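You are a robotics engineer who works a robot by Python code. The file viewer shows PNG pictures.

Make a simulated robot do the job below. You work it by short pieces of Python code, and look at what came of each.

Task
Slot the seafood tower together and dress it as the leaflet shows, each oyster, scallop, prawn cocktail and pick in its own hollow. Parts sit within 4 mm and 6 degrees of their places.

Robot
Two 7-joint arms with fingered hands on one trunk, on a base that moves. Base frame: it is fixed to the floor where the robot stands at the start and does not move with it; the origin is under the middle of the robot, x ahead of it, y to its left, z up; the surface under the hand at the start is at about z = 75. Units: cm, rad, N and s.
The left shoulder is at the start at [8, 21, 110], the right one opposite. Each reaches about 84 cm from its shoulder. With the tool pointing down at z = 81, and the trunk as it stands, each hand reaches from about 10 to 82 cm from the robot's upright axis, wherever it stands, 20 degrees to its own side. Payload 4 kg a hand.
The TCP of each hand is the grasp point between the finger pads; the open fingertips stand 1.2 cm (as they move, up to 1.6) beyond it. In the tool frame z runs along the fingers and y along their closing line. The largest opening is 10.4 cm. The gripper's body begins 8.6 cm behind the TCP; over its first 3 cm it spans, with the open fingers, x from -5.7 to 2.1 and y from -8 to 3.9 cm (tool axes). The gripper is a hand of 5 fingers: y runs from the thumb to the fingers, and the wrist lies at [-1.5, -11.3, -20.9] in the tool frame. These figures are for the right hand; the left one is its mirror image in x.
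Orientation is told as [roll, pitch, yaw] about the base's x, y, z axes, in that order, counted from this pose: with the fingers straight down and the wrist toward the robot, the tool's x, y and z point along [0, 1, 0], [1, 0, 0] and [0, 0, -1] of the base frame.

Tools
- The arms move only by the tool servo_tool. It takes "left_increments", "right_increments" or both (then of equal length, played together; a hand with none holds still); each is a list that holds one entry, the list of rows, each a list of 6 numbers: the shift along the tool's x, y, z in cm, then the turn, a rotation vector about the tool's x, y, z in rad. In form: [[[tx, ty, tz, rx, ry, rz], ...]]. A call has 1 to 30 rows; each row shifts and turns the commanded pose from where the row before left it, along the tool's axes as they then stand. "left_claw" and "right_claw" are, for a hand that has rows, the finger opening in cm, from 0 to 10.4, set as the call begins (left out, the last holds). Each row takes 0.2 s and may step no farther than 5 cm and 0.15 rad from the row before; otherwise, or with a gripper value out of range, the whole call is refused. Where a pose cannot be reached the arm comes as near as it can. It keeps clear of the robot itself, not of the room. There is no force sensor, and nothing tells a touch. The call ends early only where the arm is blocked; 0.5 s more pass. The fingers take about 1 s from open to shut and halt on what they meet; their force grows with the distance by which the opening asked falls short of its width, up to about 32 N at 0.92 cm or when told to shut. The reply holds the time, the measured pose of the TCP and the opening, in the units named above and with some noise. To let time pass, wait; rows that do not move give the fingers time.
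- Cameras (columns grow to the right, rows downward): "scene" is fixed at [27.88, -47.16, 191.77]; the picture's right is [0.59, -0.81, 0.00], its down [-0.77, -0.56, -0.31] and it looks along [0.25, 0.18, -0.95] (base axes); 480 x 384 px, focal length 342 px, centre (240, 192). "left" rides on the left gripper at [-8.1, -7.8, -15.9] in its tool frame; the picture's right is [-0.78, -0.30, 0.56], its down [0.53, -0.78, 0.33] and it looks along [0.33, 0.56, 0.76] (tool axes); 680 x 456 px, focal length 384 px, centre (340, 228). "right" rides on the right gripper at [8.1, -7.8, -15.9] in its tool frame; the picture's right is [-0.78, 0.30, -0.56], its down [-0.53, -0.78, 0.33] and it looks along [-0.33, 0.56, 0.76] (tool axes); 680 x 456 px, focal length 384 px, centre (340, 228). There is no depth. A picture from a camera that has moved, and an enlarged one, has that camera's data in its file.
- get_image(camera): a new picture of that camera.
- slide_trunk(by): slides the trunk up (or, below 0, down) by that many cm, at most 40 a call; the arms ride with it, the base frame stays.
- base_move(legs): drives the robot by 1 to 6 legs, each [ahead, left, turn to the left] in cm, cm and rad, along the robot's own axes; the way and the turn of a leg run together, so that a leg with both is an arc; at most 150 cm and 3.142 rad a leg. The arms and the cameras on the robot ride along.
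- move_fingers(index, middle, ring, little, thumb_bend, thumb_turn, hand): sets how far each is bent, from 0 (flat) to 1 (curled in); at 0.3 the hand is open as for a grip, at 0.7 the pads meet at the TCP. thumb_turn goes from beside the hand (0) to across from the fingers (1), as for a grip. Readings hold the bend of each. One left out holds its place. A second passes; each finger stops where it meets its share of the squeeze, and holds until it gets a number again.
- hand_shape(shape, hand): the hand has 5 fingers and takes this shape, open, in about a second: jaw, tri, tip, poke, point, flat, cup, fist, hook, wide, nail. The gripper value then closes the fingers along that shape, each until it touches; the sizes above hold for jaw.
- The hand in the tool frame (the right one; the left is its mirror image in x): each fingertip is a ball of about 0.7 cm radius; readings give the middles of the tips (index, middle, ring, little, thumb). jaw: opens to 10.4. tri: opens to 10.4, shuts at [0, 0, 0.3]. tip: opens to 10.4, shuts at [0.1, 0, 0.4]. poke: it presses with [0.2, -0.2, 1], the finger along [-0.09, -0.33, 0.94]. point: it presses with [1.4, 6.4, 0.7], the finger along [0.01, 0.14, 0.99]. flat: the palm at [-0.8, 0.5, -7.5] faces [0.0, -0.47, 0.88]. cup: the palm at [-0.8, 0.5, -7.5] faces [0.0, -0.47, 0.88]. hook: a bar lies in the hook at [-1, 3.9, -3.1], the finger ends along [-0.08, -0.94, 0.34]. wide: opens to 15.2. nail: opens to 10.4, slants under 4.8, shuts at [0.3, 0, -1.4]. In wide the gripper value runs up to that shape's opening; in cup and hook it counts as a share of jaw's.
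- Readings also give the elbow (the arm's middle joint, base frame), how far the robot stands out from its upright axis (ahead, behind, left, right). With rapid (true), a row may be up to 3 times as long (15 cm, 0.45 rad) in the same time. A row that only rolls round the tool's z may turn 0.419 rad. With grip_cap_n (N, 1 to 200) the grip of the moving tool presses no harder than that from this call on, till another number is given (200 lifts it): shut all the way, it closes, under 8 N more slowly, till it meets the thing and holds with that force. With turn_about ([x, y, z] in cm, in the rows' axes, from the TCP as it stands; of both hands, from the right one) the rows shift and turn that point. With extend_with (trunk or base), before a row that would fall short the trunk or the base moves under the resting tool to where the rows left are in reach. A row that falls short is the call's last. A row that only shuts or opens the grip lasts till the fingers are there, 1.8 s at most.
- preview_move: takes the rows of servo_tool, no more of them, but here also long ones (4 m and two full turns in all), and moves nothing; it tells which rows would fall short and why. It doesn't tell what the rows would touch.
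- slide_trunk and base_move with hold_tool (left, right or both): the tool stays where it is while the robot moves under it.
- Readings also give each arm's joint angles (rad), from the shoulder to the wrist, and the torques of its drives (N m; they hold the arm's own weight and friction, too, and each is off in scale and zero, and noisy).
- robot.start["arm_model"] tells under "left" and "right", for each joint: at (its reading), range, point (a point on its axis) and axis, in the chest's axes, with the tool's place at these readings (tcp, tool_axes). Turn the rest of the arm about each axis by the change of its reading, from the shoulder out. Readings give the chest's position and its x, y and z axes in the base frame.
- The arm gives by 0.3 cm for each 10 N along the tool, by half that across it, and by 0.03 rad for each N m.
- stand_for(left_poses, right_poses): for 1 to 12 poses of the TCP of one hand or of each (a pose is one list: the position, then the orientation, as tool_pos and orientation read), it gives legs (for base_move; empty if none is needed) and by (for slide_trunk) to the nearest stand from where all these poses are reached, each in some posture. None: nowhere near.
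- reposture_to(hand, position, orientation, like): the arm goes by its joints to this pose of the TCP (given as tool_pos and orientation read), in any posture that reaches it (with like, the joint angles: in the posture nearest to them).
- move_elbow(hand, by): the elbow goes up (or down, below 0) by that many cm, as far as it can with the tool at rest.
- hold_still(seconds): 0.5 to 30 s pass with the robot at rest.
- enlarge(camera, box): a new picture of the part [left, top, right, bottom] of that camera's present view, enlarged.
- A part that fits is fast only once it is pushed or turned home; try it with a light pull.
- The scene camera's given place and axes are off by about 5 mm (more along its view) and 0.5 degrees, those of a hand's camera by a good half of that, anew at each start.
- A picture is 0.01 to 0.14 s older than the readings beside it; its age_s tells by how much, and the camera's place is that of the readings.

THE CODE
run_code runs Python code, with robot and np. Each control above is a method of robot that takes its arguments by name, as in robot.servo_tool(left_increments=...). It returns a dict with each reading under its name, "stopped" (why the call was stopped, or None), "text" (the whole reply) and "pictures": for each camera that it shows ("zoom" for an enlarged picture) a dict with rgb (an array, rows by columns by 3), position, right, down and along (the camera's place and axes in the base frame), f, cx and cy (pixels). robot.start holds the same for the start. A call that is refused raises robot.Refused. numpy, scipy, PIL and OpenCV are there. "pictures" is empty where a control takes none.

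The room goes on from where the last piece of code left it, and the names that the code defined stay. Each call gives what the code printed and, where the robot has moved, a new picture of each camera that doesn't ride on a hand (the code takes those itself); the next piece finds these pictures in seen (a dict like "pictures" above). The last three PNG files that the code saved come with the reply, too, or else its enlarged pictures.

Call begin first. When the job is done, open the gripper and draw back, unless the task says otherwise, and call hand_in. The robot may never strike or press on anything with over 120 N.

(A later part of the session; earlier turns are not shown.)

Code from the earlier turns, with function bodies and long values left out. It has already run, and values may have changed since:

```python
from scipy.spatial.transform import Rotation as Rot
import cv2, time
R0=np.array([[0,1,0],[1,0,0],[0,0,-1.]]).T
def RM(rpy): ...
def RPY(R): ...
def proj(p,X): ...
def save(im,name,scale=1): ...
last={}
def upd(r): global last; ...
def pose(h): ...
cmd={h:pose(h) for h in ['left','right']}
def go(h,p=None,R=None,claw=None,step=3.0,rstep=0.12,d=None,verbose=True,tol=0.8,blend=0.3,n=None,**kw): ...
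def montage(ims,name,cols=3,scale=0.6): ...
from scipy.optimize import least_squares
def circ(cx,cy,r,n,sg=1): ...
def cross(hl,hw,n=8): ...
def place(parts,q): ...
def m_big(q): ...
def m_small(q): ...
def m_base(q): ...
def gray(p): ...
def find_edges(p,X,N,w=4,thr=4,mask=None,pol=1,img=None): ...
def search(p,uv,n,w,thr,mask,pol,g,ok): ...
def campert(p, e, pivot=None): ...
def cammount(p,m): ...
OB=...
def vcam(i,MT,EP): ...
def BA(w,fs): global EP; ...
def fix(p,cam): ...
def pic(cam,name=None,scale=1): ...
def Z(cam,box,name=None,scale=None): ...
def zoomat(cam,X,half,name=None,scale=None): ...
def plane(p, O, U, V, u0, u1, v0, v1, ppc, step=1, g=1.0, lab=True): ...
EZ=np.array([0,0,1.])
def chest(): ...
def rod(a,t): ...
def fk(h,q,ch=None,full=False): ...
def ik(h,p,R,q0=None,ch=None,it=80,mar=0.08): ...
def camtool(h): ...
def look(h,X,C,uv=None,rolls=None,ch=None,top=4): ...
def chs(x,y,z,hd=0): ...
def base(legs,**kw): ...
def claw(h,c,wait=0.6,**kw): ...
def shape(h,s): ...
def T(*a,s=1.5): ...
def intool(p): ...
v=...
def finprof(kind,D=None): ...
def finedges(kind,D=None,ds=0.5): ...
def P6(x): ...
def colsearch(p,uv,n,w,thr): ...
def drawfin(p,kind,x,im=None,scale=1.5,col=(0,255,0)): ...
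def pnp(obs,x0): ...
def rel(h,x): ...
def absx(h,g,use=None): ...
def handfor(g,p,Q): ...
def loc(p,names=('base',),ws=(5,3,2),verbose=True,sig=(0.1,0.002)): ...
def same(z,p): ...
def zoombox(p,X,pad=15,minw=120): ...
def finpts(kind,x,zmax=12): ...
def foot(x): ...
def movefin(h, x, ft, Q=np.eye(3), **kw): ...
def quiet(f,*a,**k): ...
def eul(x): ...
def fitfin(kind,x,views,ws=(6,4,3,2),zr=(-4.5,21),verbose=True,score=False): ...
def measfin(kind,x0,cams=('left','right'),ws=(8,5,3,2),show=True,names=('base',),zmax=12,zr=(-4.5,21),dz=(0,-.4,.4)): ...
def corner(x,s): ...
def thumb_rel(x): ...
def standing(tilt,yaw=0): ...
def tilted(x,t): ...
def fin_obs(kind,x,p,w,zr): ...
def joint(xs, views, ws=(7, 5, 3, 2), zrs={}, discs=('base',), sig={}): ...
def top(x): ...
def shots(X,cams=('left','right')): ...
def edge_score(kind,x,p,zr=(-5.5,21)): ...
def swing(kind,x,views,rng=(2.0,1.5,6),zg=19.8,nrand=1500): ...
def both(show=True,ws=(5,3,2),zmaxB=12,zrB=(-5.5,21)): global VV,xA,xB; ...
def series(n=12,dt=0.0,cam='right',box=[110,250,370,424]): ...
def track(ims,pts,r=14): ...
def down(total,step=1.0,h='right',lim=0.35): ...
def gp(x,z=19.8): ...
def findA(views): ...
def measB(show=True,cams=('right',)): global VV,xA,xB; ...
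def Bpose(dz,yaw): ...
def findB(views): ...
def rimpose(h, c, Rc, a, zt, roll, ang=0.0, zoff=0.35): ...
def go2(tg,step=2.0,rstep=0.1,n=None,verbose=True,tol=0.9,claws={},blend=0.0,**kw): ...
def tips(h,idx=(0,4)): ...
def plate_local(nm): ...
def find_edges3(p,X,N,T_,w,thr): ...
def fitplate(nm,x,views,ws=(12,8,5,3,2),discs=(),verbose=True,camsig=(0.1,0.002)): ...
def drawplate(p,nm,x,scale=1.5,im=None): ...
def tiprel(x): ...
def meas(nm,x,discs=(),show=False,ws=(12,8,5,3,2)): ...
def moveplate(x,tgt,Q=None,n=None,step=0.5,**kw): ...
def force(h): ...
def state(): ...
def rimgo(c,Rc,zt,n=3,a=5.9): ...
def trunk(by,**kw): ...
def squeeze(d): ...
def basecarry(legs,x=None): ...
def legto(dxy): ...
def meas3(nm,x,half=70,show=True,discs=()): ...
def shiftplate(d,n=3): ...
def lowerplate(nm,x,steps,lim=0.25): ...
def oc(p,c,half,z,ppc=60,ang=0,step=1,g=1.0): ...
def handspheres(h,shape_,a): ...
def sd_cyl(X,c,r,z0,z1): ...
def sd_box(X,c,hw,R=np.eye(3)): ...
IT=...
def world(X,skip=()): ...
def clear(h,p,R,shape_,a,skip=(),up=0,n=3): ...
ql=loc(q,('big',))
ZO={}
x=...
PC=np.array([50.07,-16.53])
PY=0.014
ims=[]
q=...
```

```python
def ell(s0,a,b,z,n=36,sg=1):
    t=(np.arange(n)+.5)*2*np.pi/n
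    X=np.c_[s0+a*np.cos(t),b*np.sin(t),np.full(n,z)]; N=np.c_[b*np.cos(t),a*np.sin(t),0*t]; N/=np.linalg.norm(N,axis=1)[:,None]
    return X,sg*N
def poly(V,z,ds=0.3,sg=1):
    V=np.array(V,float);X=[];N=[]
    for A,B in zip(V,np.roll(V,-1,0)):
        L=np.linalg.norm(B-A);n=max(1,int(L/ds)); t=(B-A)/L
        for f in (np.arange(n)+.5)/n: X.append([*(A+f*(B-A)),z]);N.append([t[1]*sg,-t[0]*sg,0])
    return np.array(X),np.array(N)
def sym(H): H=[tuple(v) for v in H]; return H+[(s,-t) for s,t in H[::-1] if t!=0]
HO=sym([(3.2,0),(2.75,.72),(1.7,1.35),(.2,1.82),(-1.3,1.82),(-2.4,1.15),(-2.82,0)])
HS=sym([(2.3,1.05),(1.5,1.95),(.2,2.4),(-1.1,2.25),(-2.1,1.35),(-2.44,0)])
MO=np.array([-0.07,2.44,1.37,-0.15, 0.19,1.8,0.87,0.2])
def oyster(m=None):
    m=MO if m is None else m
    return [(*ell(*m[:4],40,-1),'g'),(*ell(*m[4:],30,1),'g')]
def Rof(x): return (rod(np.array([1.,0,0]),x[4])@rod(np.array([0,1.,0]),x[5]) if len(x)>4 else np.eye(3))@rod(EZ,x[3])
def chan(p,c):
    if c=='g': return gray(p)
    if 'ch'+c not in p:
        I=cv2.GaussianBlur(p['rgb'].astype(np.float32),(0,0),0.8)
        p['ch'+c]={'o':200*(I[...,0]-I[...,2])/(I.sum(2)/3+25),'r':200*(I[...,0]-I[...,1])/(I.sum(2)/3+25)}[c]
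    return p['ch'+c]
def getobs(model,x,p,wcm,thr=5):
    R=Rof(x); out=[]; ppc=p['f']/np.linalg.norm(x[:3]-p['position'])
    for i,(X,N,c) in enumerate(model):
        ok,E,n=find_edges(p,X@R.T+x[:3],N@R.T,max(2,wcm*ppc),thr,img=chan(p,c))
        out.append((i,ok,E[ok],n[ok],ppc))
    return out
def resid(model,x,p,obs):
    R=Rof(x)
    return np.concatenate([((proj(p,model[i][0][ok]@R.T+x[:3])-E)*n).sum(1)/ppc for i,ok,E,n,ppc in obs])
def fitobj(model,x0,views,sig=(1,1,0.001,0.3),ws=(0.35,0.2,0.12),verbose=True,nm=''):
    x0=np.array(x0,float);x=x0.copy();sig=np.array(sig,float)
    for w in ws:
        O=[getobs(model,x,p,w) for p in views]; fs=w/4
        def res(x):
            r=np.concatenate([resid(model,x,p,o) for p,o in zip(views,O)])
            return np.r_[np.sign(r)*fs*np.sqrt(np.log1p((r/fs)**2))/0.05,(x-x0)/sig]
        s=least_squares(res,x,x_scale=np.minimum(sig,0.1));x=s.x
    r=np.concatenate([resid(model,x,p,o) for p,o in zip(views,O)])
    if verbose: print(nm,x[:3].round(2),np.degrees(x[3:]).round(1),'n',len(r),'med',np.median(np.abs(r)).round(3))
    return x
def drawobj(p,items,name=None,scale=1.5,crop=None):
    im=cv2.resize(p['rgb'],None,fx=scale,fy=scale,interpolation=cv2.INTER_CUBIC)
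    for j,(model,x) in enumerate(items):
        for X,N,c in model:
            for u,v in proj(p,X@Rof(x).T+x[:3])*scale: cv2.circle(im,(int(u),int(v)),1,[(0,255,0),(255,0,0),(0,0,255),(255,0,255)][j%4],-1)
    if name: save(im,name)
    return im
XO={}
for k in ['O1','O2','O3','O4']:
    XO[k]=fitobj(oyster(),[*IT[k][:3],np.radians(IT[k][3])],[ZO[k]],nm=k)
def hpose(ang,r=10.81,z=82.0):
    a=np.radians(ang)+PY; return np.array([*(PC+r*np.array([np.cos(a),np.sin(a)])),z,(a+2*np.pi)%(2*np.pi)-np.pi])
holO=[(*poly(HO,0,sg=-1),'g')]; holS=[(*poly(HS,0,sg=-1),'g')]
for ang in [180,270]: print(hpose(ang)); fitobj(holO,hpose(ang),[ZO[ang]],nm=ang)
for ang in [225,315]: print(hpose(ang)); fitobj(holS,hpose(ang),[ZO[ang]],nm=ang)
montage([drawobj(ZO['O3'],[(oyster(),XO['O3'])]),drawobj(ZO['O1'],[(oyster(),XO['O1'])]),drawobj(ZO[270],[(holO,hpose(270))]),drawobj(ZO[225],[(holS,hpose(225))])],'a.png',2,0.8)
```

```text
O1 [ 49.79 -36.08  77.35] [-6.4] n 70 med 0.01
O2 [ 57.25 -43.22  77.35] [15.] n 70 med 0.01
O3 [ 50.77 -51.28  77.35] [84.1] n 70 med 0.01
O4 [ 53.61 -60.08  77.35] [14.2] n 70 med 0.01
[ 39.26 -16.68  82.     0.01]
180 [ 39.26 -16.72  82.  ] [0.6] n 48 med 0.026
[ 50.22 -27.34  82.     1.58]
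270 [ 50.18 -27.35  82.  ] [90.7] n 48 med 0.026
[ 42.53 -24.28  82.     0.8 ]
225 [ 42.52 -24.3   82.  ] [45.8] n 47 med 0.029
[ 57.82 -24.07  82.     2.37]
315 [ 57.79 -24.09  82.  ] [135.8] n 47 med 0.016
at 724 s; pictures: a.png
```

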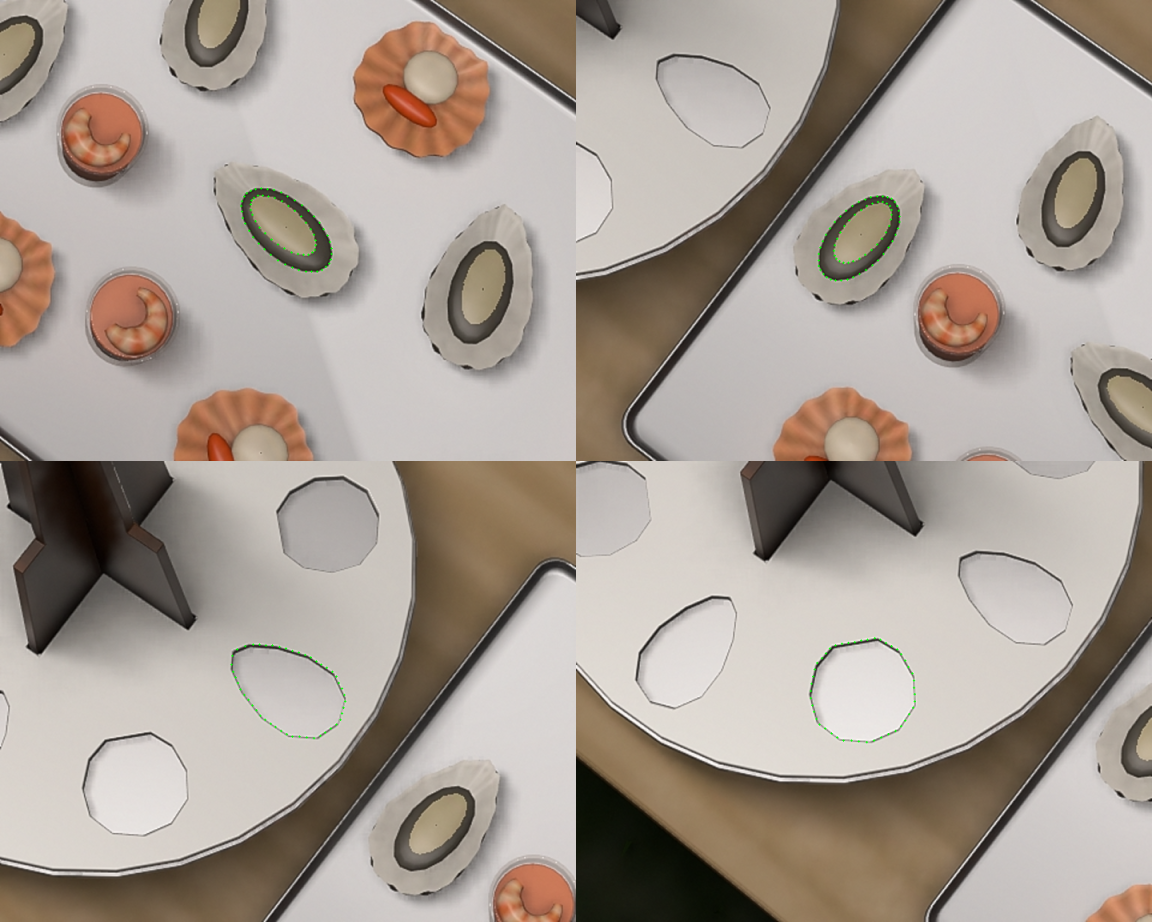

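```python
for k in XO: IT[k]=[*XO[k][:3],np.degrees(XO[k][3])]
def gpose(x,dyaw,s=-0.7,dz=0.0):
    u=np.array([np.cos(x[3]),np.sin(x[3]),0]); return np.array(x[:3])+s*u+[0,0,dz], RM([0,0,x[3]+np.radians(dyaw)])
for k,dy in [('O3',-90),('O2',90),('O4',90),('O2',-90),('O4',-90)]:
    p,R=gpose(XO[k],dy); print(k,dy,clear('right',p,R,'tri',3.9,skip=(k,),up=8))
for ang,dy in [(270,-90),(0,-90),(180,90),(90,90)]:
    p,R=gpose(hpose(ang,z=83.5),dy); print(ang,dy,clear('right',p,R,'tri',3.6,skip=('big',),up=5))
go('left',[42,18,106])
go('right',[45,-56,99],RM([0,0,-0.1]))
shape('right','tri')
p,R=gpose(XO['O3'],-90)
go('right',p+[0,0,7],R,claw=6.4)
claw('right',6.4,0.3)
v=zoomat('right',XO['O3'][:3],150); w=pic('right','b.png',1.5)
x=fitobj(oyster(),XO['O3'],[v],sig=(1,1,1,.3),ws=(.5,.3,.15))
drawobj(v,[(oyster(),x),(oyster(),XO['O3'])],'a.png'); V1=v
```

```text
O3 -90 [(0.56, 'S2'), (0.98, 'table'), (1.94, 'C2')]
O2 90 [(0.98, 'table'), (2.04, 'S2'), (2.06, 'O1')]
O4 90 [(0.33, 'O3'), (0.98, 'table'), (1.35, 'C4')]
O2 -90 [(0.98, 'table'), (1.41, 'S2'), (1.95, 'C1')]
O4 -90 [(0.07, 'C4'), (0.86, 'O3'), (0.98, 'table')]
270 -90 [(0.43, 'big'), (4.29, 'fins'), (7.02, 'tray')]
0 -90 [(0.43, 'big'), (4.26, 'fins'), (5.15, 'leaflet')]
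180 90 [(0.43, 'big'), (1.54, 'fins'), (7.13, 'table')]
90 90 [(0.43, 'big'), (1.47, 'fins'), (7.13, 'table')]
left at [ 41.96  17.82 105.97] err [-0.04 -0.18 -0.03] rerr [ 0.23 -0.06 -0.4 ] open 9.09
right at [ 44.94 -56.19  98.94] err [-0.06 -0.19 -0.06] rerr [-0.07 -0.17 -0.23] open 9.71
right at [ 50.82 -51.93  84.51] err [0.13 0.04 0.16] rerr [ 0.05 -0.12  0.16] open 6.31
Traceback (most recent call last):
  File "code124", line 13, in <module>
    claw('right',6.4,0.3)
    ~~~~^^^^^^^^^^^^^^^^^
  File "code28", line 13, in claw
    if wait: r=upd(robot.hold_still(seconds=wait))
                   ~~~~~~~~~~~~~~~~^^^^^^^^^^^^^^
Refused: 0.3 is not a number from 0.5 to 30
at 732 s; pictures: scene
```

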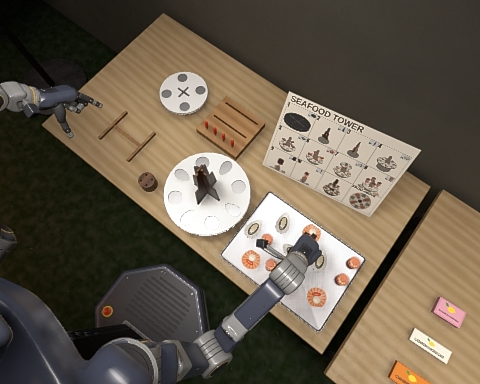

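```python
claw('right',6.4,0.5)
v=zoomat('right',XO['O3'][:3],150); w=pic('right','b.png',1.5)
x=fitobj(oyster(),XO['O3'],[v],sig=(1,1,1,.3),ws=(.5,.3,.15))
drawobj(v,[(oyster(),x),(oyster(),XO['O3'])],'a.png'); V1=v
```

```text
right open 6.31 [0.45, 0.45, 0.95, 0.96, 0.46, 0.99] [[0.85, 3.85, 0.4], [-1.02, 3.91, 0.4], [-2.51, -0.65, -5.44], [-3.52, -0.85, -6.21], [-0.06, -4.01, 0.3]]
 [ 50.68 -51.28  77.43] [84.3] n 70 med 0.011
at 736 s; pictures: scene, b.png, a.png
```

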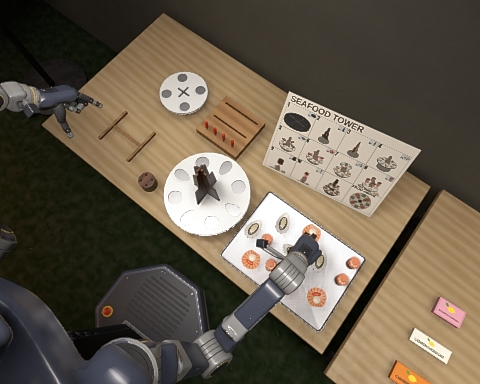

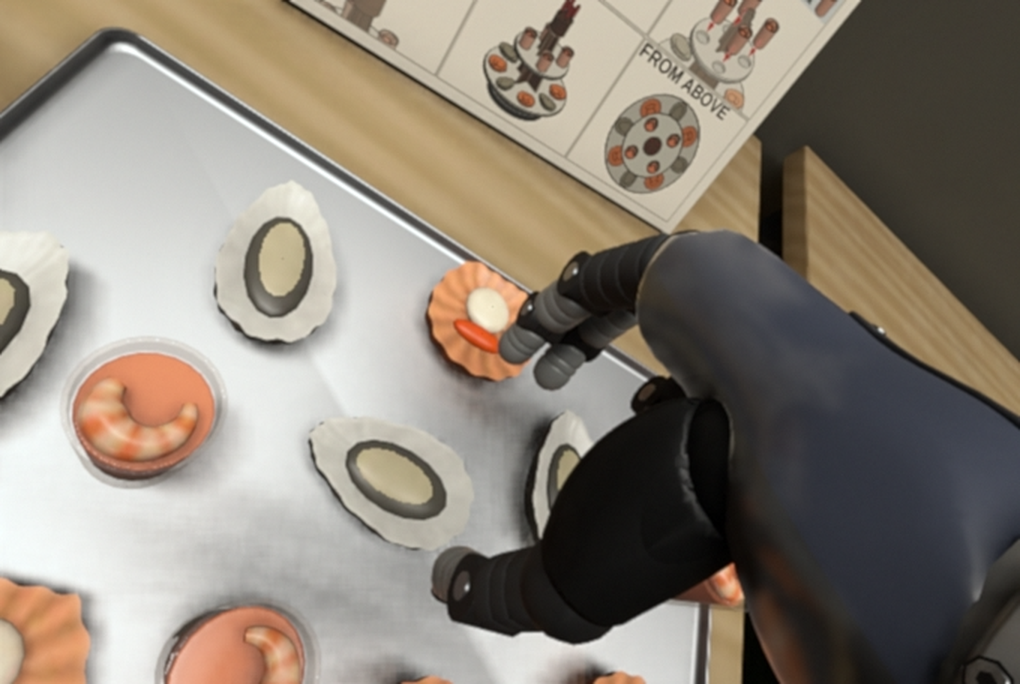

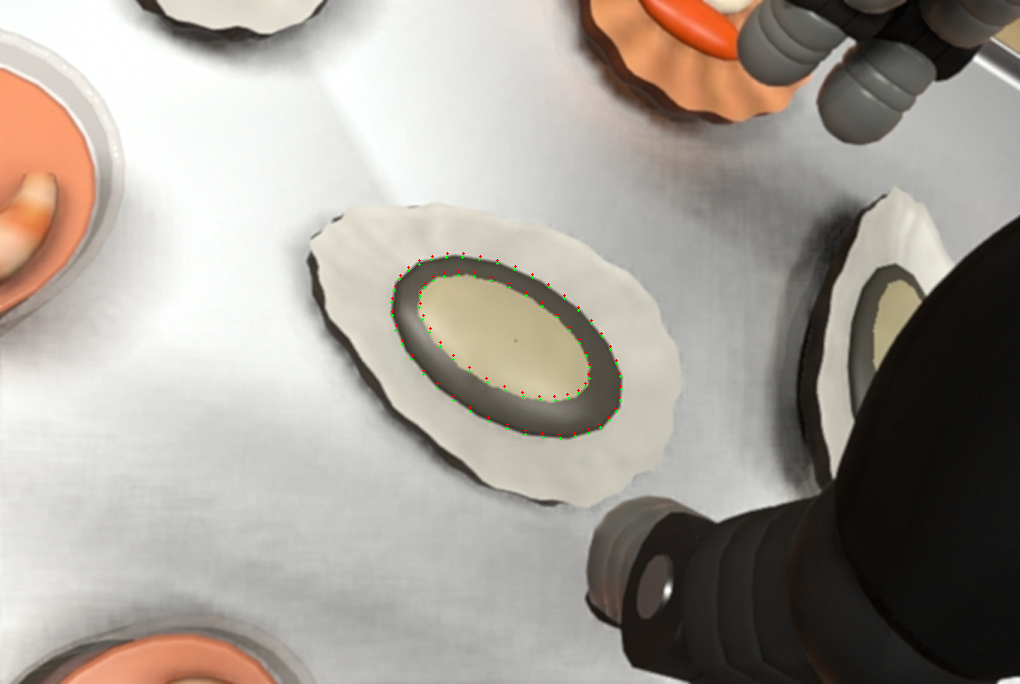

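```python
def totool(x,p):
    t,R=p['tcp']; return R.T@(x[:3]-t), R.T@Rof(x)
def fromtool(o,Ro,t,R):
    M=R@Ro; e=Rot.from_matrix(M).as_euler('XYZ'); return np.r_[t+R@o,e[2],e[0],e[1]]
def showtool(o,Ro):
    e=Rot.from_matrix(R0@Ro).as_euler('XYZ'); print('  in tool',o.round(2),'yaw %.1f tilt %.1f %.1f'%tuple(np.degrees(e[[2,0,1]])))
TOPO=sym([(4.15,0),(3.6,.83),(2.25,1.68),(.26,2.33),(-1.75,2.33),(-3.15,1.42),(-3.7,0)])
outO=[(*poly(TOPO,0),'g')]
def see(h,model,x0,name=None,half=150,sig=(1,1,1,.3),ws=(.4,.25,.12),extra=None):
    v=zoomat(h,x0[:3],half); x=fitobj(model,x0,[v],sig=sig,ws=ws,nm='see')
    o,Ro=totool(x,v); showtool(o,Ro)
    if name: drawobj(v,[(model,x)]+([(extra,x)] if extra else []),name)
    return v,x,o,Ro
p,R=gpose(x,-90); p[2]=77.4
go('right',p+[0,0,2.5],R)
v,x,o,Ro=see('right',oyster(),x,'a.png',extra=outO); V2=v
```

```text
right at [ 50.48 -52.04  80.05] err [-0.13 -0.07  0.15] rerr [ 0.03 -0.23 -0.01] open 6.31
see [ 50.75 -51.37  77.17] [84.3] n 70 med 0.012
  in tool [0.69 0.19 2.88] yaw 90.0 tilt -0.1 0.2
at 740 s; pictures: scene, a.png
```

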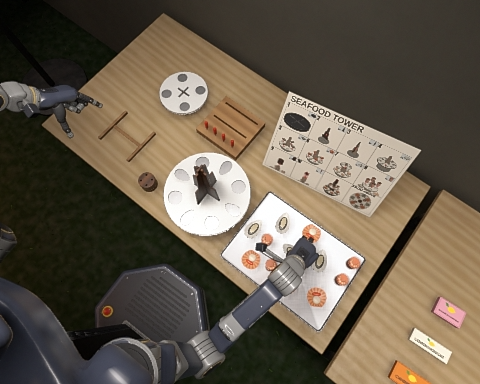

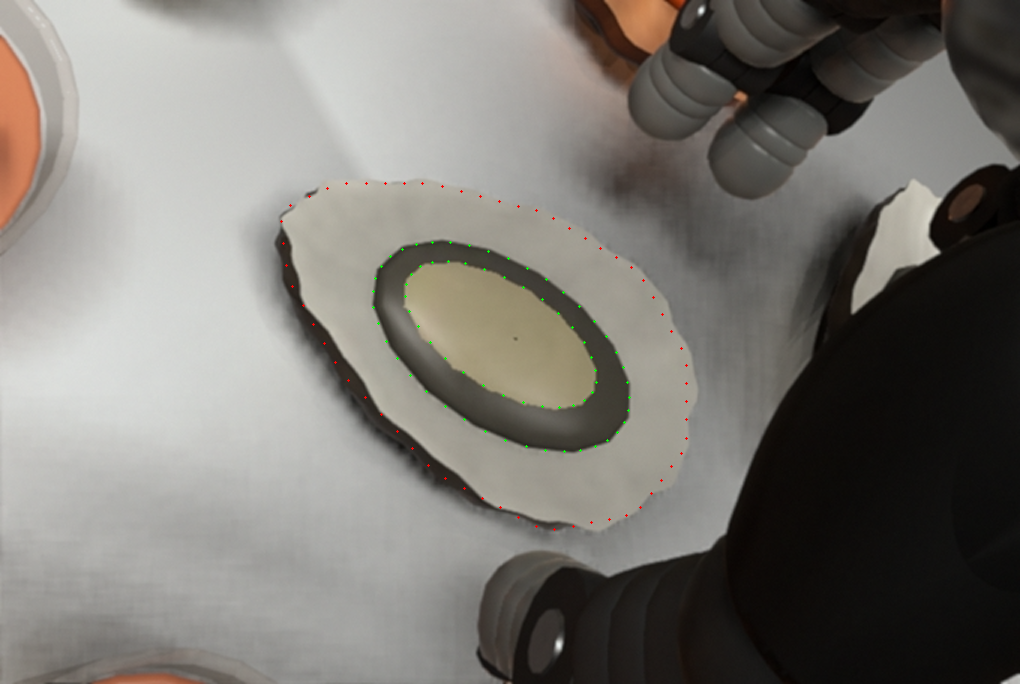

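```python
MO[3]=-0.3;MO[7]=0.05
for k in ['O1','O2','O3','O4']:
    XO[k]=fitobj(oyster(),[*IT[k][:3],np.radians(IT[k][3])],[ZO[k]],nm=k); IT[k]=[*XO[k][:3],np.degrees(XO[k][3])]
x=fitobj(oyster(),XO['O3'],[V2],sig=(1,1,.1,.3)); o,Ro=totool(x,V2); showtool(o,Ro)
def nudge(h,dt,dyaw=0):
    p,R=cmd[h]; return go(h,p+R@np.array(dt,float),rod(EZ,dyaw)@R,blend=0)
nudge('right',[o[0]-0.65,o[1]+0.05,0])
trunk(-(o[2]-0.05))
v,x,o,Ro=see('right',oyster(),x,'a.png',extra=outO,sig=(1,1,.15,.3)); V3=v
print(pose('right')[0],cmd['right'][0])
```

```text
O1 [ 49.81 -36.06  77.35] [-6.5] n 70 med 0.01
O2 [ 57.29 -43.21  77.35] [15.] n 70 med 0.01
O3 [ 50.8  -51.28  77.35] [84.1] n 70 med 0.01
O4 [ 53.65 -60.1   77.35] [14.2] n 70 med 0.009
 [ 50.75 -51.37  77.33] [84.3] n 70 med 0.012
  in tool [0.69 0.19 2.72] yaw 90.0 tilt -0.1 0.2
right at [ 50.71 -52.06  80.22] err [-0.1  -0.09  0.27] rerr [ 0.02 -0.16 -0.  ] open 6.31
see [ 50.8  -51.15  77.32] [84.4] n 70 med 0.013
  in tool [1.08 0.12 0.35] yaw 90.2 tilt -0.1 0.2
[ 50.57 -52.22  77.67] [ 50.81 -51.97  77.28]
at 744 s; pictures: scene, a.png
```

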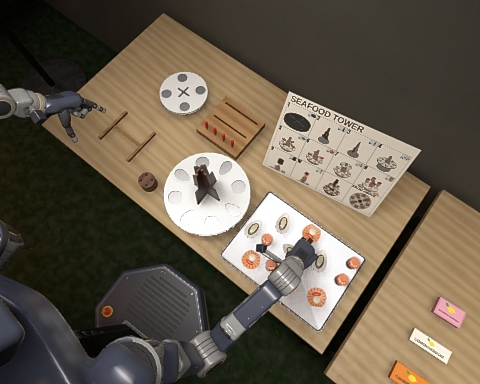

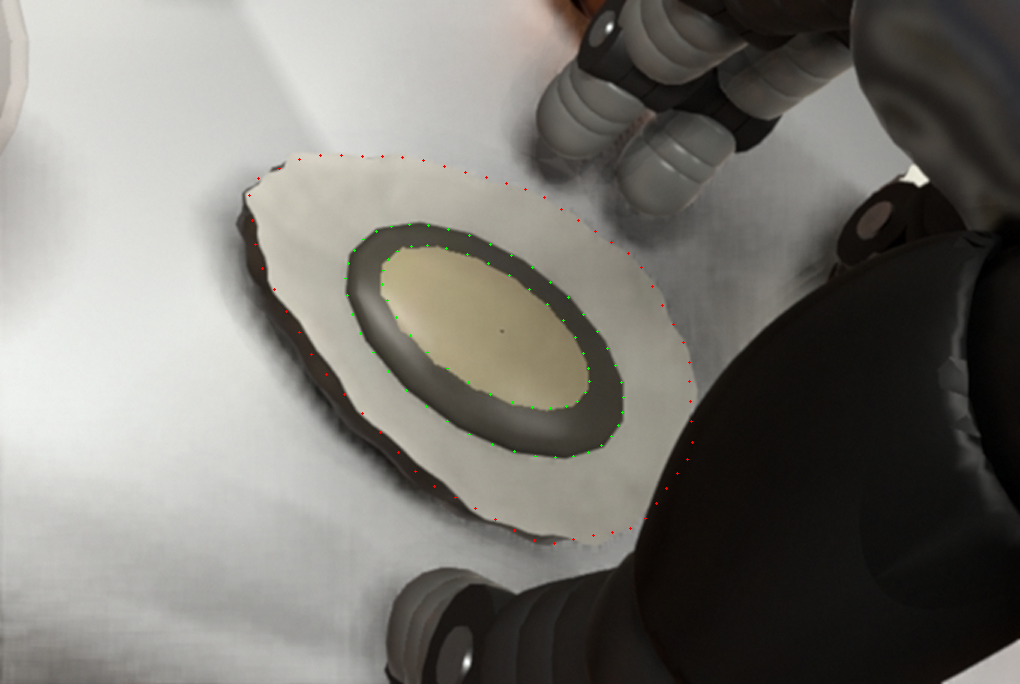

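```python
nudge('right',o-[0.65,-0.05,0.03])
v,x,o,Ro=see('right',oyster(),x,None,sig=(1,1,.15,.3))
if np.abs(o-[0.65,-0.05,0.03]).max()>0.15:
    nudge('right',o-[0.65,-0.05,0.03])
    v,x,o,Ro=see('right',oyster(),x,None,sig=(1,1,.15,.3))
drawobj(v,[(oyster(),x),(outO,x)],'a.png')
if np.abs(o-[0.65,-0.05,0.03]).max()<0.2:
    claw('right',0,1.5,grip_cap_n=6)
    v,x,o,Ro=see('right',oyster(),np.r_[x,0,0],'b.png',extra=outO,sig=(1,1,.15,.3,.1,.1))
```

```text
right at [ 50.89 -51.7   77.2 ] err [-0.13 -0.14  0.24] rerr [ 0.04 -0.05 -0.06] open 6.31
see [ 50.69 -51.26  77.48] [84.2] n 70 med 0.015
  in tool [ 0.42 -0.24 -0.28] yaw 90.0 tilt -0.1 0.1
right at [ 50.64 -51.76  77.62] err [-0.17  0.01  0.36] rerr [ 0.02 -0.16 -0.  ] open 6.31
see [ 50.69 -51.21  77.47] [84.4] n 70 med 0.014
  in tool [ 0.55 -0.    0.15] yaw 90.1 tilt -0.1 0.2
right open 4.01 [0.55, 0.55, 1.0, 1.0, 0.55, 1.0] [[0.86, 2.68, 0.46], [-0.94, 2.74, 0.41], [-2.48, -0.37, -6.58], [-3.69, -0.64, -6.94], [0.04, -2.9, 0.26]]
see [ 50.68 -51.24  77.39] [83.8 -0.9 -1.5] n 70 med 0.011
  in tool [ 0.54 -0.01  0.21] yaw 89.6 tilt -0.8 -1.3
at 753 s; pictures: scene, a.png, b.png
```

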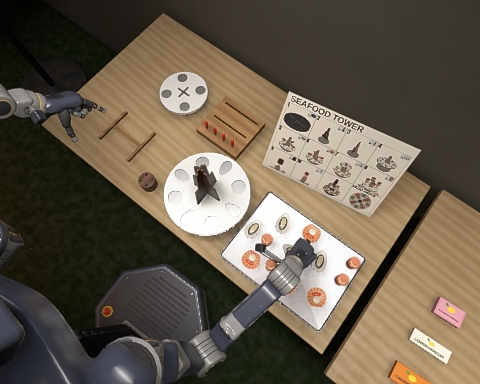

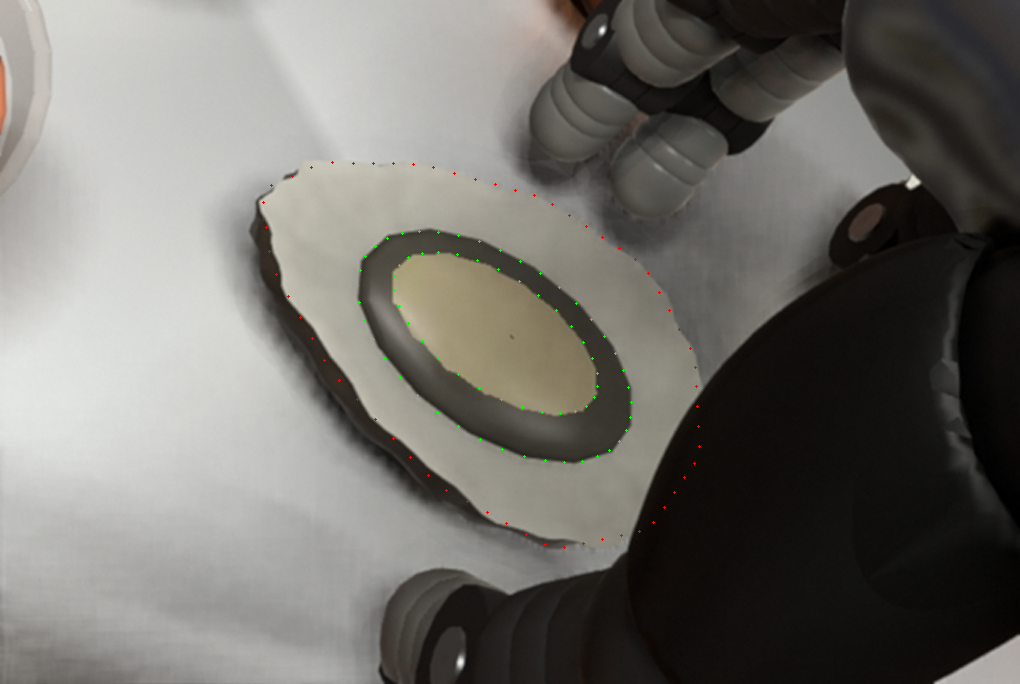

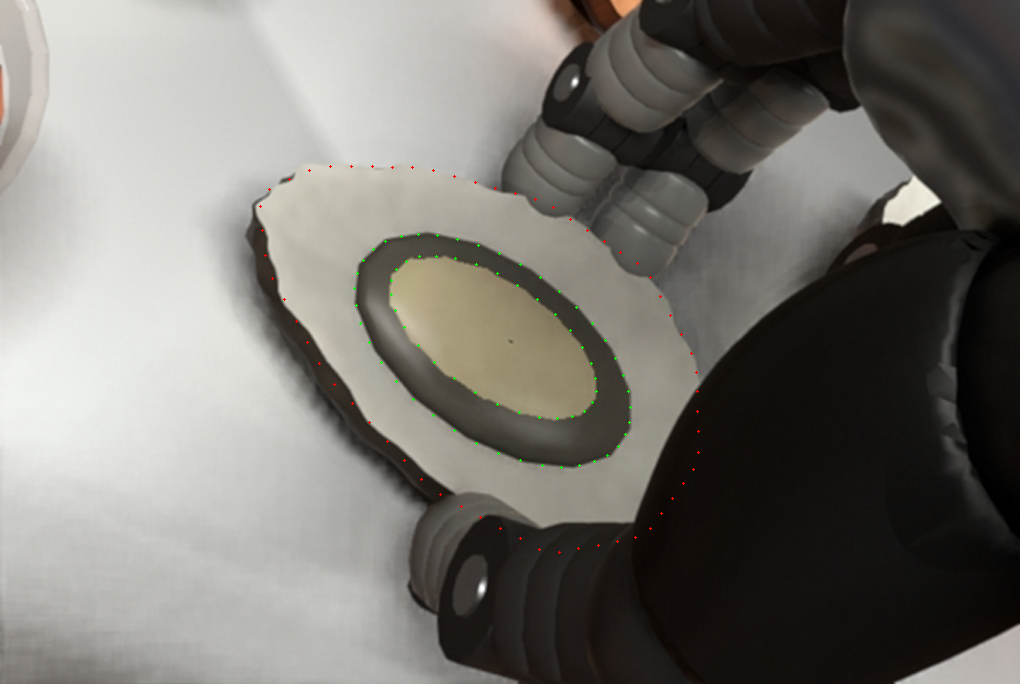

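```python
trunk(1.5)
x0=fromtool(o,Ro,*pose('right'))
v,x,o,Ro=see('right',oyster(),x0,'a.png',extra=outO,sig=(1,1,.3,.3,.1,.1))
print(last['right_opening'],last['right_fingertips'])
robot.hold_still(seconds=2)
v,x,o,Ro=see('right',oyster(),x,None,extra=outO,sig=(1,1,.3,.3,.1,.1))
```

```text
see [ 50.65 -51.37  78.73] [82.8 -3.5 -2.1] n 70 med 0.011
  in tool [ 0.53 -0.2   0.34] yaw 88.5 tilt -3.3 -2.4
3.93 [[0.86, 2.68, 0.46], [-0.89, 2.62, 0.39], [-2.48, -0.37, -6.58], [-3.69, -0.64, -6.94], [0.09, -2.96, 0.31]]
see [ 50.69 -51.38  78.66] [82.4 -4.1 -2.4] n 70 med 0.01
  in tool [ 0.53 -0.17  0.41] yaw 88.1 tilt -3.9 -2.7
at 760 s; pictures: scene, a.png
```

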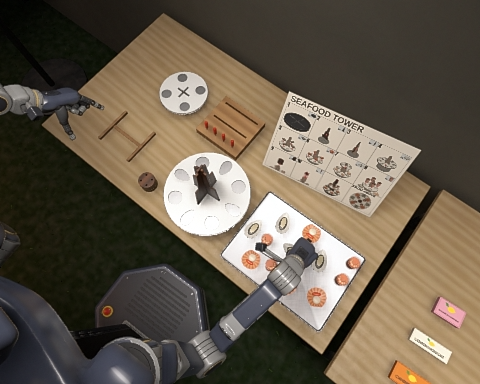

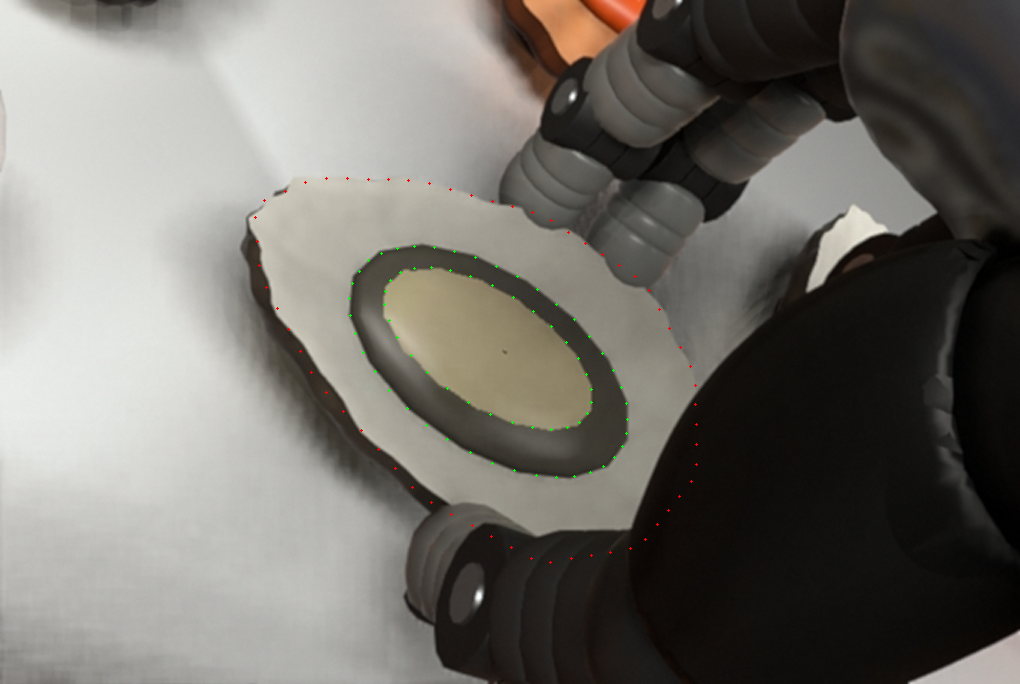

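```python
trunk(-1.35)
claw('right',6.4,0.8)
v,x,o,Ro=see('right',oyster(),XO['O3'],None,sig=(1,1,.15,.3))
def servo(h,model,x,tgt,tyaw=None,tol=0.1,it=3,gain=0.75,sigz=.15):
    for i in range(it+1):
        v,x,o,Ro=see(h,model,x,None,sig=(1,1,sigz,.3))
        e=o-np.array(tgt); ey=0
        if tyaw is not None:
            ey=(np.degrees(Rot.from_matrix(R0@Ro).as_euler('XYZ')[2])-tyaw+180)%360-180
        if (np.abs(e[:2]).max()<tol and abs(e[2])<0.06 and abs(ey)<1.5) or i==it: break
        if np.abs(e[:2]).max()>=tol or abs(ey)>=1.5: nudge(h,e*gain,np.radians(ey))
        else: trunk(-e[2])
    return v,x,o,Ro
v,x,o,Ro=servo('right',oyster(),x,[0.6,-0.08,-0.17],90,tol=0.15)
claw('right',0,1.5,grip_cap_n=6)
v,x,o,Ro=see('right',oyster(),np.r_[x,0,0],'b.png',extra=outO,sig=(1,1,.15,.3,.1,.1))
trunk(1.5)
v,x,o,Ro=see('right',oyster(),fromtool(o,Ro,*pose('right')),'a.png',extra=outO,sig=(1,1,.3,.3,.1,.1))
upd(robot.hold_still(seconds=3))
v,x,o,Ro=see('right',oyster(),x,None,extra=outO,sig=(1,1,.3,.3,.1,.1))
print(last['right_opening'],last['right_fingertips'])
```

```text
right open 6.57 [0.45, 0.45, 0.95, 0.96, 0.45, 0.99] [[0.91, 3.91, 0.38], [-0.81, 3.86, 0.42], [-2.5, -0.66, -5.45], [-3.58, -0.76, -6.18], [-0.02, -4.04, 0.39]]
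see [ 50.71 -51.07  77.42] [84.] n 70 med 0.014
  in tool [0.72 0.03 0.39] yaw 89.8 tilt -0.1 0.2
see [ 50.7  -51.06  77.44] [84.1] n 70 med 0.014
  in tool [0.73 0.03 0.37] yaw 89.8 tilt -0.1 0.2
see [ 50.64 -51.24  77.49] [84.] n 70 med 0.014
  in tool [ 0.6  -0.19 -0.25] yaw 89.7 tilt -0.1 0.2
see [ 50.63 -51.23  77.5 ] [84.] n 70 med 0.014
  in tool [ 0.62 -0.19 -0.25] yaw 89.8 tilt -0.1 0.2
see [ 50.72 -51.16  77.52] [84.1] n 70 med 0.014
  in tool [ 0.68  0.02 -0.23] yaw 89.9 tilt -0.1 0.2
right open 3.79 [0.57, 0.58, 1.0, 1.0, 0.52, 1.0] [[0.94, 2.37, 0.41], [-0.82, 2.3, 0.44], [-2.52, -0.46, -6.48], [-3.75, -0.59, -7.03], [0.03, -3.15, 0.27]]
see [ 50.51 -51.18  77.44] [82.7 -0.9 -1.4] n 70 med 0.01
  in tool [ 0.65 -0.19 -0.16] yaw 88.4 tilt -0.8 -1.3
see [ 50.5  -51.29  78.71] [81.7 -1.8 -2.1] n 70 med 0.01
  in tool [ 0.4  -0.2   0.01] yaw 87.5 tilt -1.7 -2.2
see [ 50.53 -51.34  78.73] [81.7 -4.4 -2.2] n 70 med 0.01
  in tool [ 0.41 -0.22  0.17] yaw 87.4 tilt -4.2 -2.4
3.63 [[0.9, 2.39, 0.55], [-0.82, 2.3, 0.44], [-2.56, -0.4, -6.43], [-3.75, -0.59, -7.03], [0.03, -3.15, 0.27]]
at 780 s; pictures: scene, b.png, a.png
```

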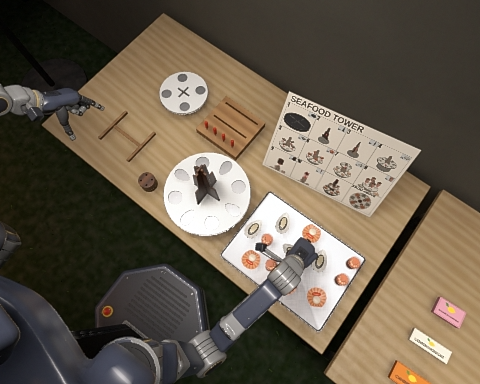

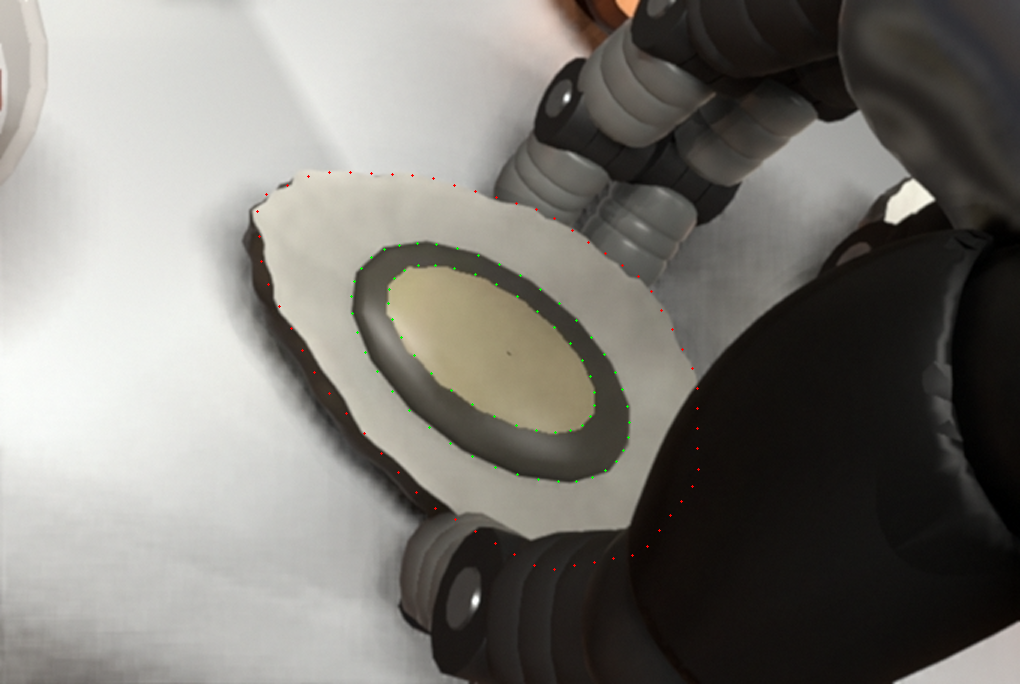

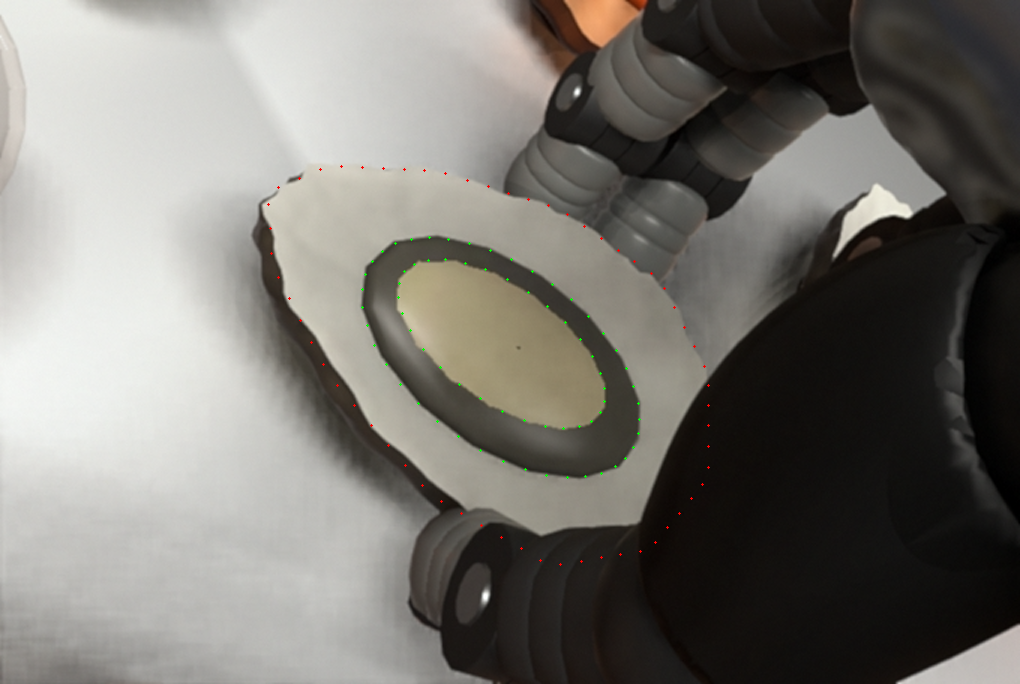

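```python
ims=[]
for i in range(5):
    r=upd(robot.hold_still(seconds=1.5))
    v,x,o,Ro=see('right',oyster(),x,None,sig=(1,1,.3,.3,.1,.1))
    print(r['time'] if 'time' in r else '',last['right_opening'],np.array(last['right_fingertips'])[[0,1,4]].tolist())
    ims.append(drawobj(v,[(oyster(),x),(outO,x)]))
montage([ims[0],ims[-1]],'a.png',1,0.8)
```

```text
see [ 50.54 -51.36  78.73] [80.1 -4.6 -2.4] n 70 med 0.009
  in tool [ 0.39 -0.2   0.18] yaw 85.8 tilt -4.4 -2.7
 3.63 [[0.9, 2.39, 0.55], [-0.86, 2.29, 0.4], [0.03, -3.15, 0.27]]
see [ 50.52 -51.41  78.72] [81.1 -4.2 -2.9] n 70 med 0.01
  in tool [ 0.34 -0.22  0.19] yaw 86.9 tilt -4.0 -3.1
 3.73 [[0.98, 2.39, 0.35], [-0.86, 2.29, 0.4], [0.03, -3.15, 0.27]]
see [ 50.52 -51.41  78.72] [81.1 -4.2 -3. ] n 70 med 0.011
  in tool [ 0.34 -0.22  0.19] yaw 86.8 tilt -3.9 -3.1
 3.73 [[0.98, 2.39, 0.35], [-0.86, 2.29, 0.4], [0.03, -3.15, 0.27]]
see [ 50.52 -51.41  78.72] [81.1 -4.2 -3. ] n 70 med 0.01
  in tool [ 0.34 -0.22  0.19] yaw 86.8 tilt -4.0 -3.1
 3.73 [[0.98, 2.39, 0.35], [-0.86, 2.29, 0.4], [0.03, -3.15, 0.27]]
see [ 50.52 -51.42  78.72] [81.1 -4.2 -3. ] n 70 med 0.01
  in tool [ 0.33 -0.22  0.19] yaw 86.8 tilt -4.0 -3.1
 3.73 [[0.98, 2.39, 0.35], [-0.86, 2.29, 0.4], [0.03, -3.15, 0.27]]
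at 793 s; pictures: scene, a.png
```

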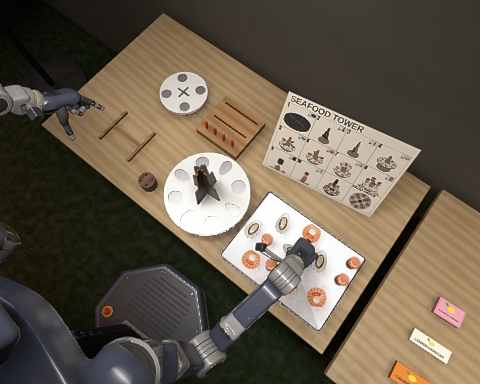

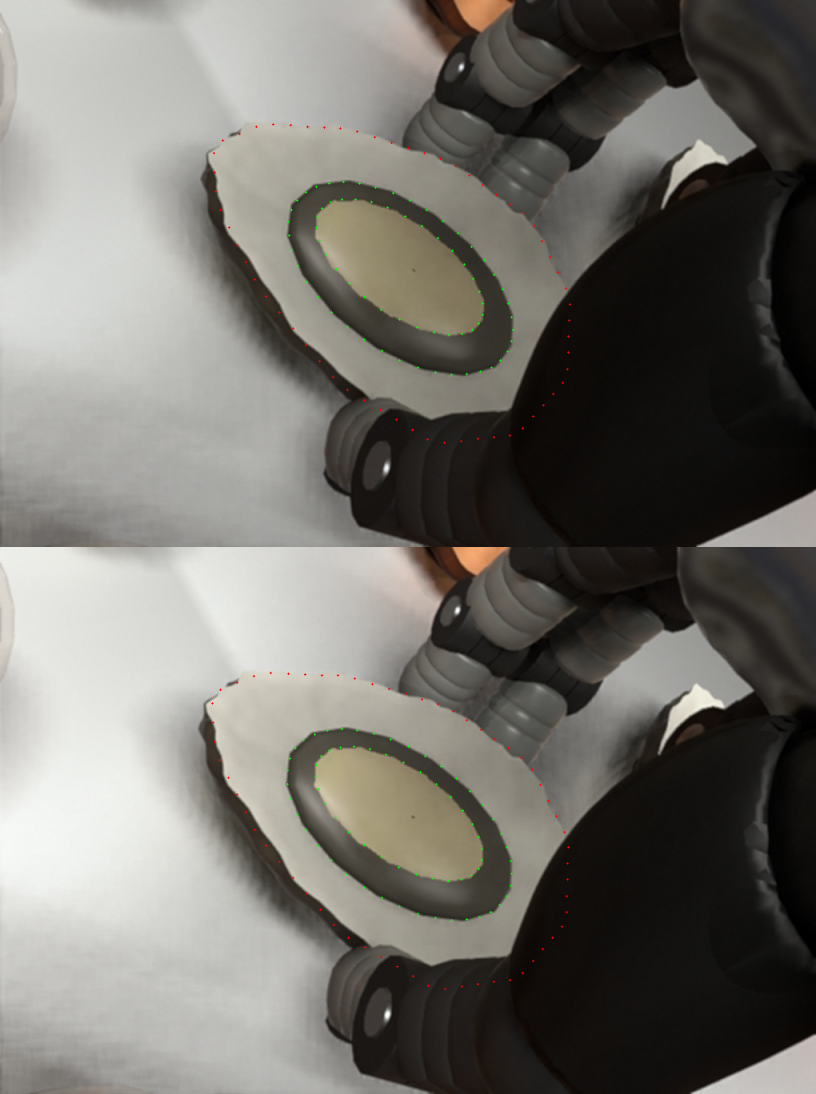

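```python
def plmodel():
    Xs=[];Ns=[]
    for i in range(8):
        a=i*np.pi/4; X,N=poly(HO if i%2==0 else HS,0,0.35,-1); Rr=rod(EZ,a+np.pi)
        Xs.append(X@Rr.T+10.81*np.array([np.cos(a),np.sin(a),0]));Ns.append(N@Rr.T)
    return np.vstack(Xs),np.vstack(Ns)
PLX,PLN=plmodel()
XP=np.array([50.05,-16.55,82.0,0.013])
FINP=[(5.3,82),(4.4,91.5),(2.85,91.5),(2.2,101.5),(1.3,103.1)]
def occl(p,h=None,shp='tri',objs=(),xp=None,fins=True,pad=0.25):
    H,W=p['rgb'].shape[:2]; m=np.zeros((H,W),np.uint8)
    def hull(X):
        X=X[(X-p['position'])@p['along']>1.5]
        if len(X)>2: cv2.fillConvexPoly(m,cv2.convexHull(np.clip(proj(p,X),-5000,5000).astype(np.int32)),1)
    if h:
        t,R=p['tcp'] if p['cam']==h else pose(h); S=handspheres(h,shp,last[h+'_opening']/2+0.75)
        for s in S:
            X=t+R@s[:3]; d=(X-p['position'])@p['along']
            if d>s[3]+3 and s[2]>-14:
                u,v=proj(p,X); cv2.circle(m,(int(u),int(v)),int((s[3]+pad)*1.1*p['f']/d),1,-1)
    for X in objs: hull(X)
    if fins:
        xp=XP if xp is None else xp
        for k in (0,1):
            for seg in [FINP[:2],FINP[2:]]:
                hull(np.array([[*(([sg*(w+pad),e*.55]) if k else ([e*.55,sg*(w+pad)])),z-82] for w,z in seg for sg in(-1,1) for e in (-1,1)])@rod(EZ,xp[3]).T+xp[:3])
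    return m.astype(bool)
def vis(p,X,m):
    uv=proj(p,X); H,W=m.shape; ok=(uv[:,0]>0)&(uv[:,0]<W-1)&(uv[:,1]>0)&(uv[:,1]<H-1)&((X-p['position'])@p['along']>3)
    ii=np.clip(uv,0,[W-1,H-1]).astype(int); return ok&~m[ii[:,1],ii[:,0]]
def shellhull(kind,x,pad=0.2):
    V=np.array(TOPO) if kind=='O' else np.array(HS)*1.3
    V=V*(1+pad/np.linalg.norm(V,axis=1))[:,None]
    return np.vstack([np.c_[V,np.full(len(V),0.3)],np.c_[V,np.full(len(V),-.7)],np.c_[V*.75,np.full(len(V),-2.05)]])@Rof(x).T+x[:3]
PLACED={}
def seeplate(h,v,objs,shp='tri',x0=None,ws=(.6,.35,.2,.12),sig=(.7,.7,.2,.03)):
    x0=XP if x0 is None else x0
    m=occl(v,h,shp,list(objs)+[shellhull(k[0],x) for k,x in PLACED.items()],x0)
    ok=vis(v,PLX@Rof(x0).T+x0[:3],m); mod=[(PLX[ok],PLN[ok],'g')]
    return fitobj(mod,x0,[v],sig=sig,ws=ws,nm='plate %d'%ok.sum()),mod
TB=np.radians([-0.9,-1.4])
def hol(xp,ang,r=10.81):
    a=np.radians(ang)+xp[3]; return np.array([*(xp[:2]+r*np.array([np.cos(a),np.sin(a)])),xp[2],a+np.pi])
def unbias(Ro,tb): return R0.T@(rod(np.array([0,1.,0]),-tb[1])@rod(np.array([1.,0,0]),-tb[0]))@R0@Ro
def handat(xt,o,Ro):
    R=rod(EZ,xt[3])@Ro.T; return xt[:3]-R@o,R
trunk(3)
go('right',d=[0,0,7])
xt=hol(XP,270)+[0,0,2.04+3.5,0]
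p,R=handat(xt,o,unbias(Ro,TB)); print(p,RPY(R))
go('right',[p[0],p[1],cmd['right'][0][2]],R,step=2)
go('right',p,R)
v,x,o,Ro=see('right',oyster(),fromtool(o,Ro,*pose('right')),None,sig=(1,1,.3,.3,.1,.1))
w=pic('right'); xp,mod=seeplate('right',w,[shellhull('O',x)])
drawobj(w,[(mod,xp),(oyster(),fromtool(o,Ro,*w['tcp']))],'a.png')
```

```text
right at [ 50.72 -51.78  88.97] err [-0.09 -0.01  0.44] rerr [ 0.02 -0.16 -0.  ] open 3.73
[ 50.43 -27.68  87.7 ] [0.05 0.03 0.07]
right at [ 50.3  -27.72  89.12] err [-0.13 -0.04  0.46] rerr [ 0.07  0.22 -0.13] open 3.81
right at [ 50.21 -27.76  87.94] err [-0.22 -0.08  0.24] rerr [ 0.07  0.22 -0.07] open 3.81
see [ 50.01 -27.26  87.74] [90.9 -1.  -1.8] n 70 med 0.01
  in tool [ 0.5  -0.16  0.24] yaw 87.0 tilt -4.3 -3.7
plate 93 [ 50.   -16.51  81.89] [0.6] n 89 med 0.012
at 803 s; pictures: scene, a.png
```

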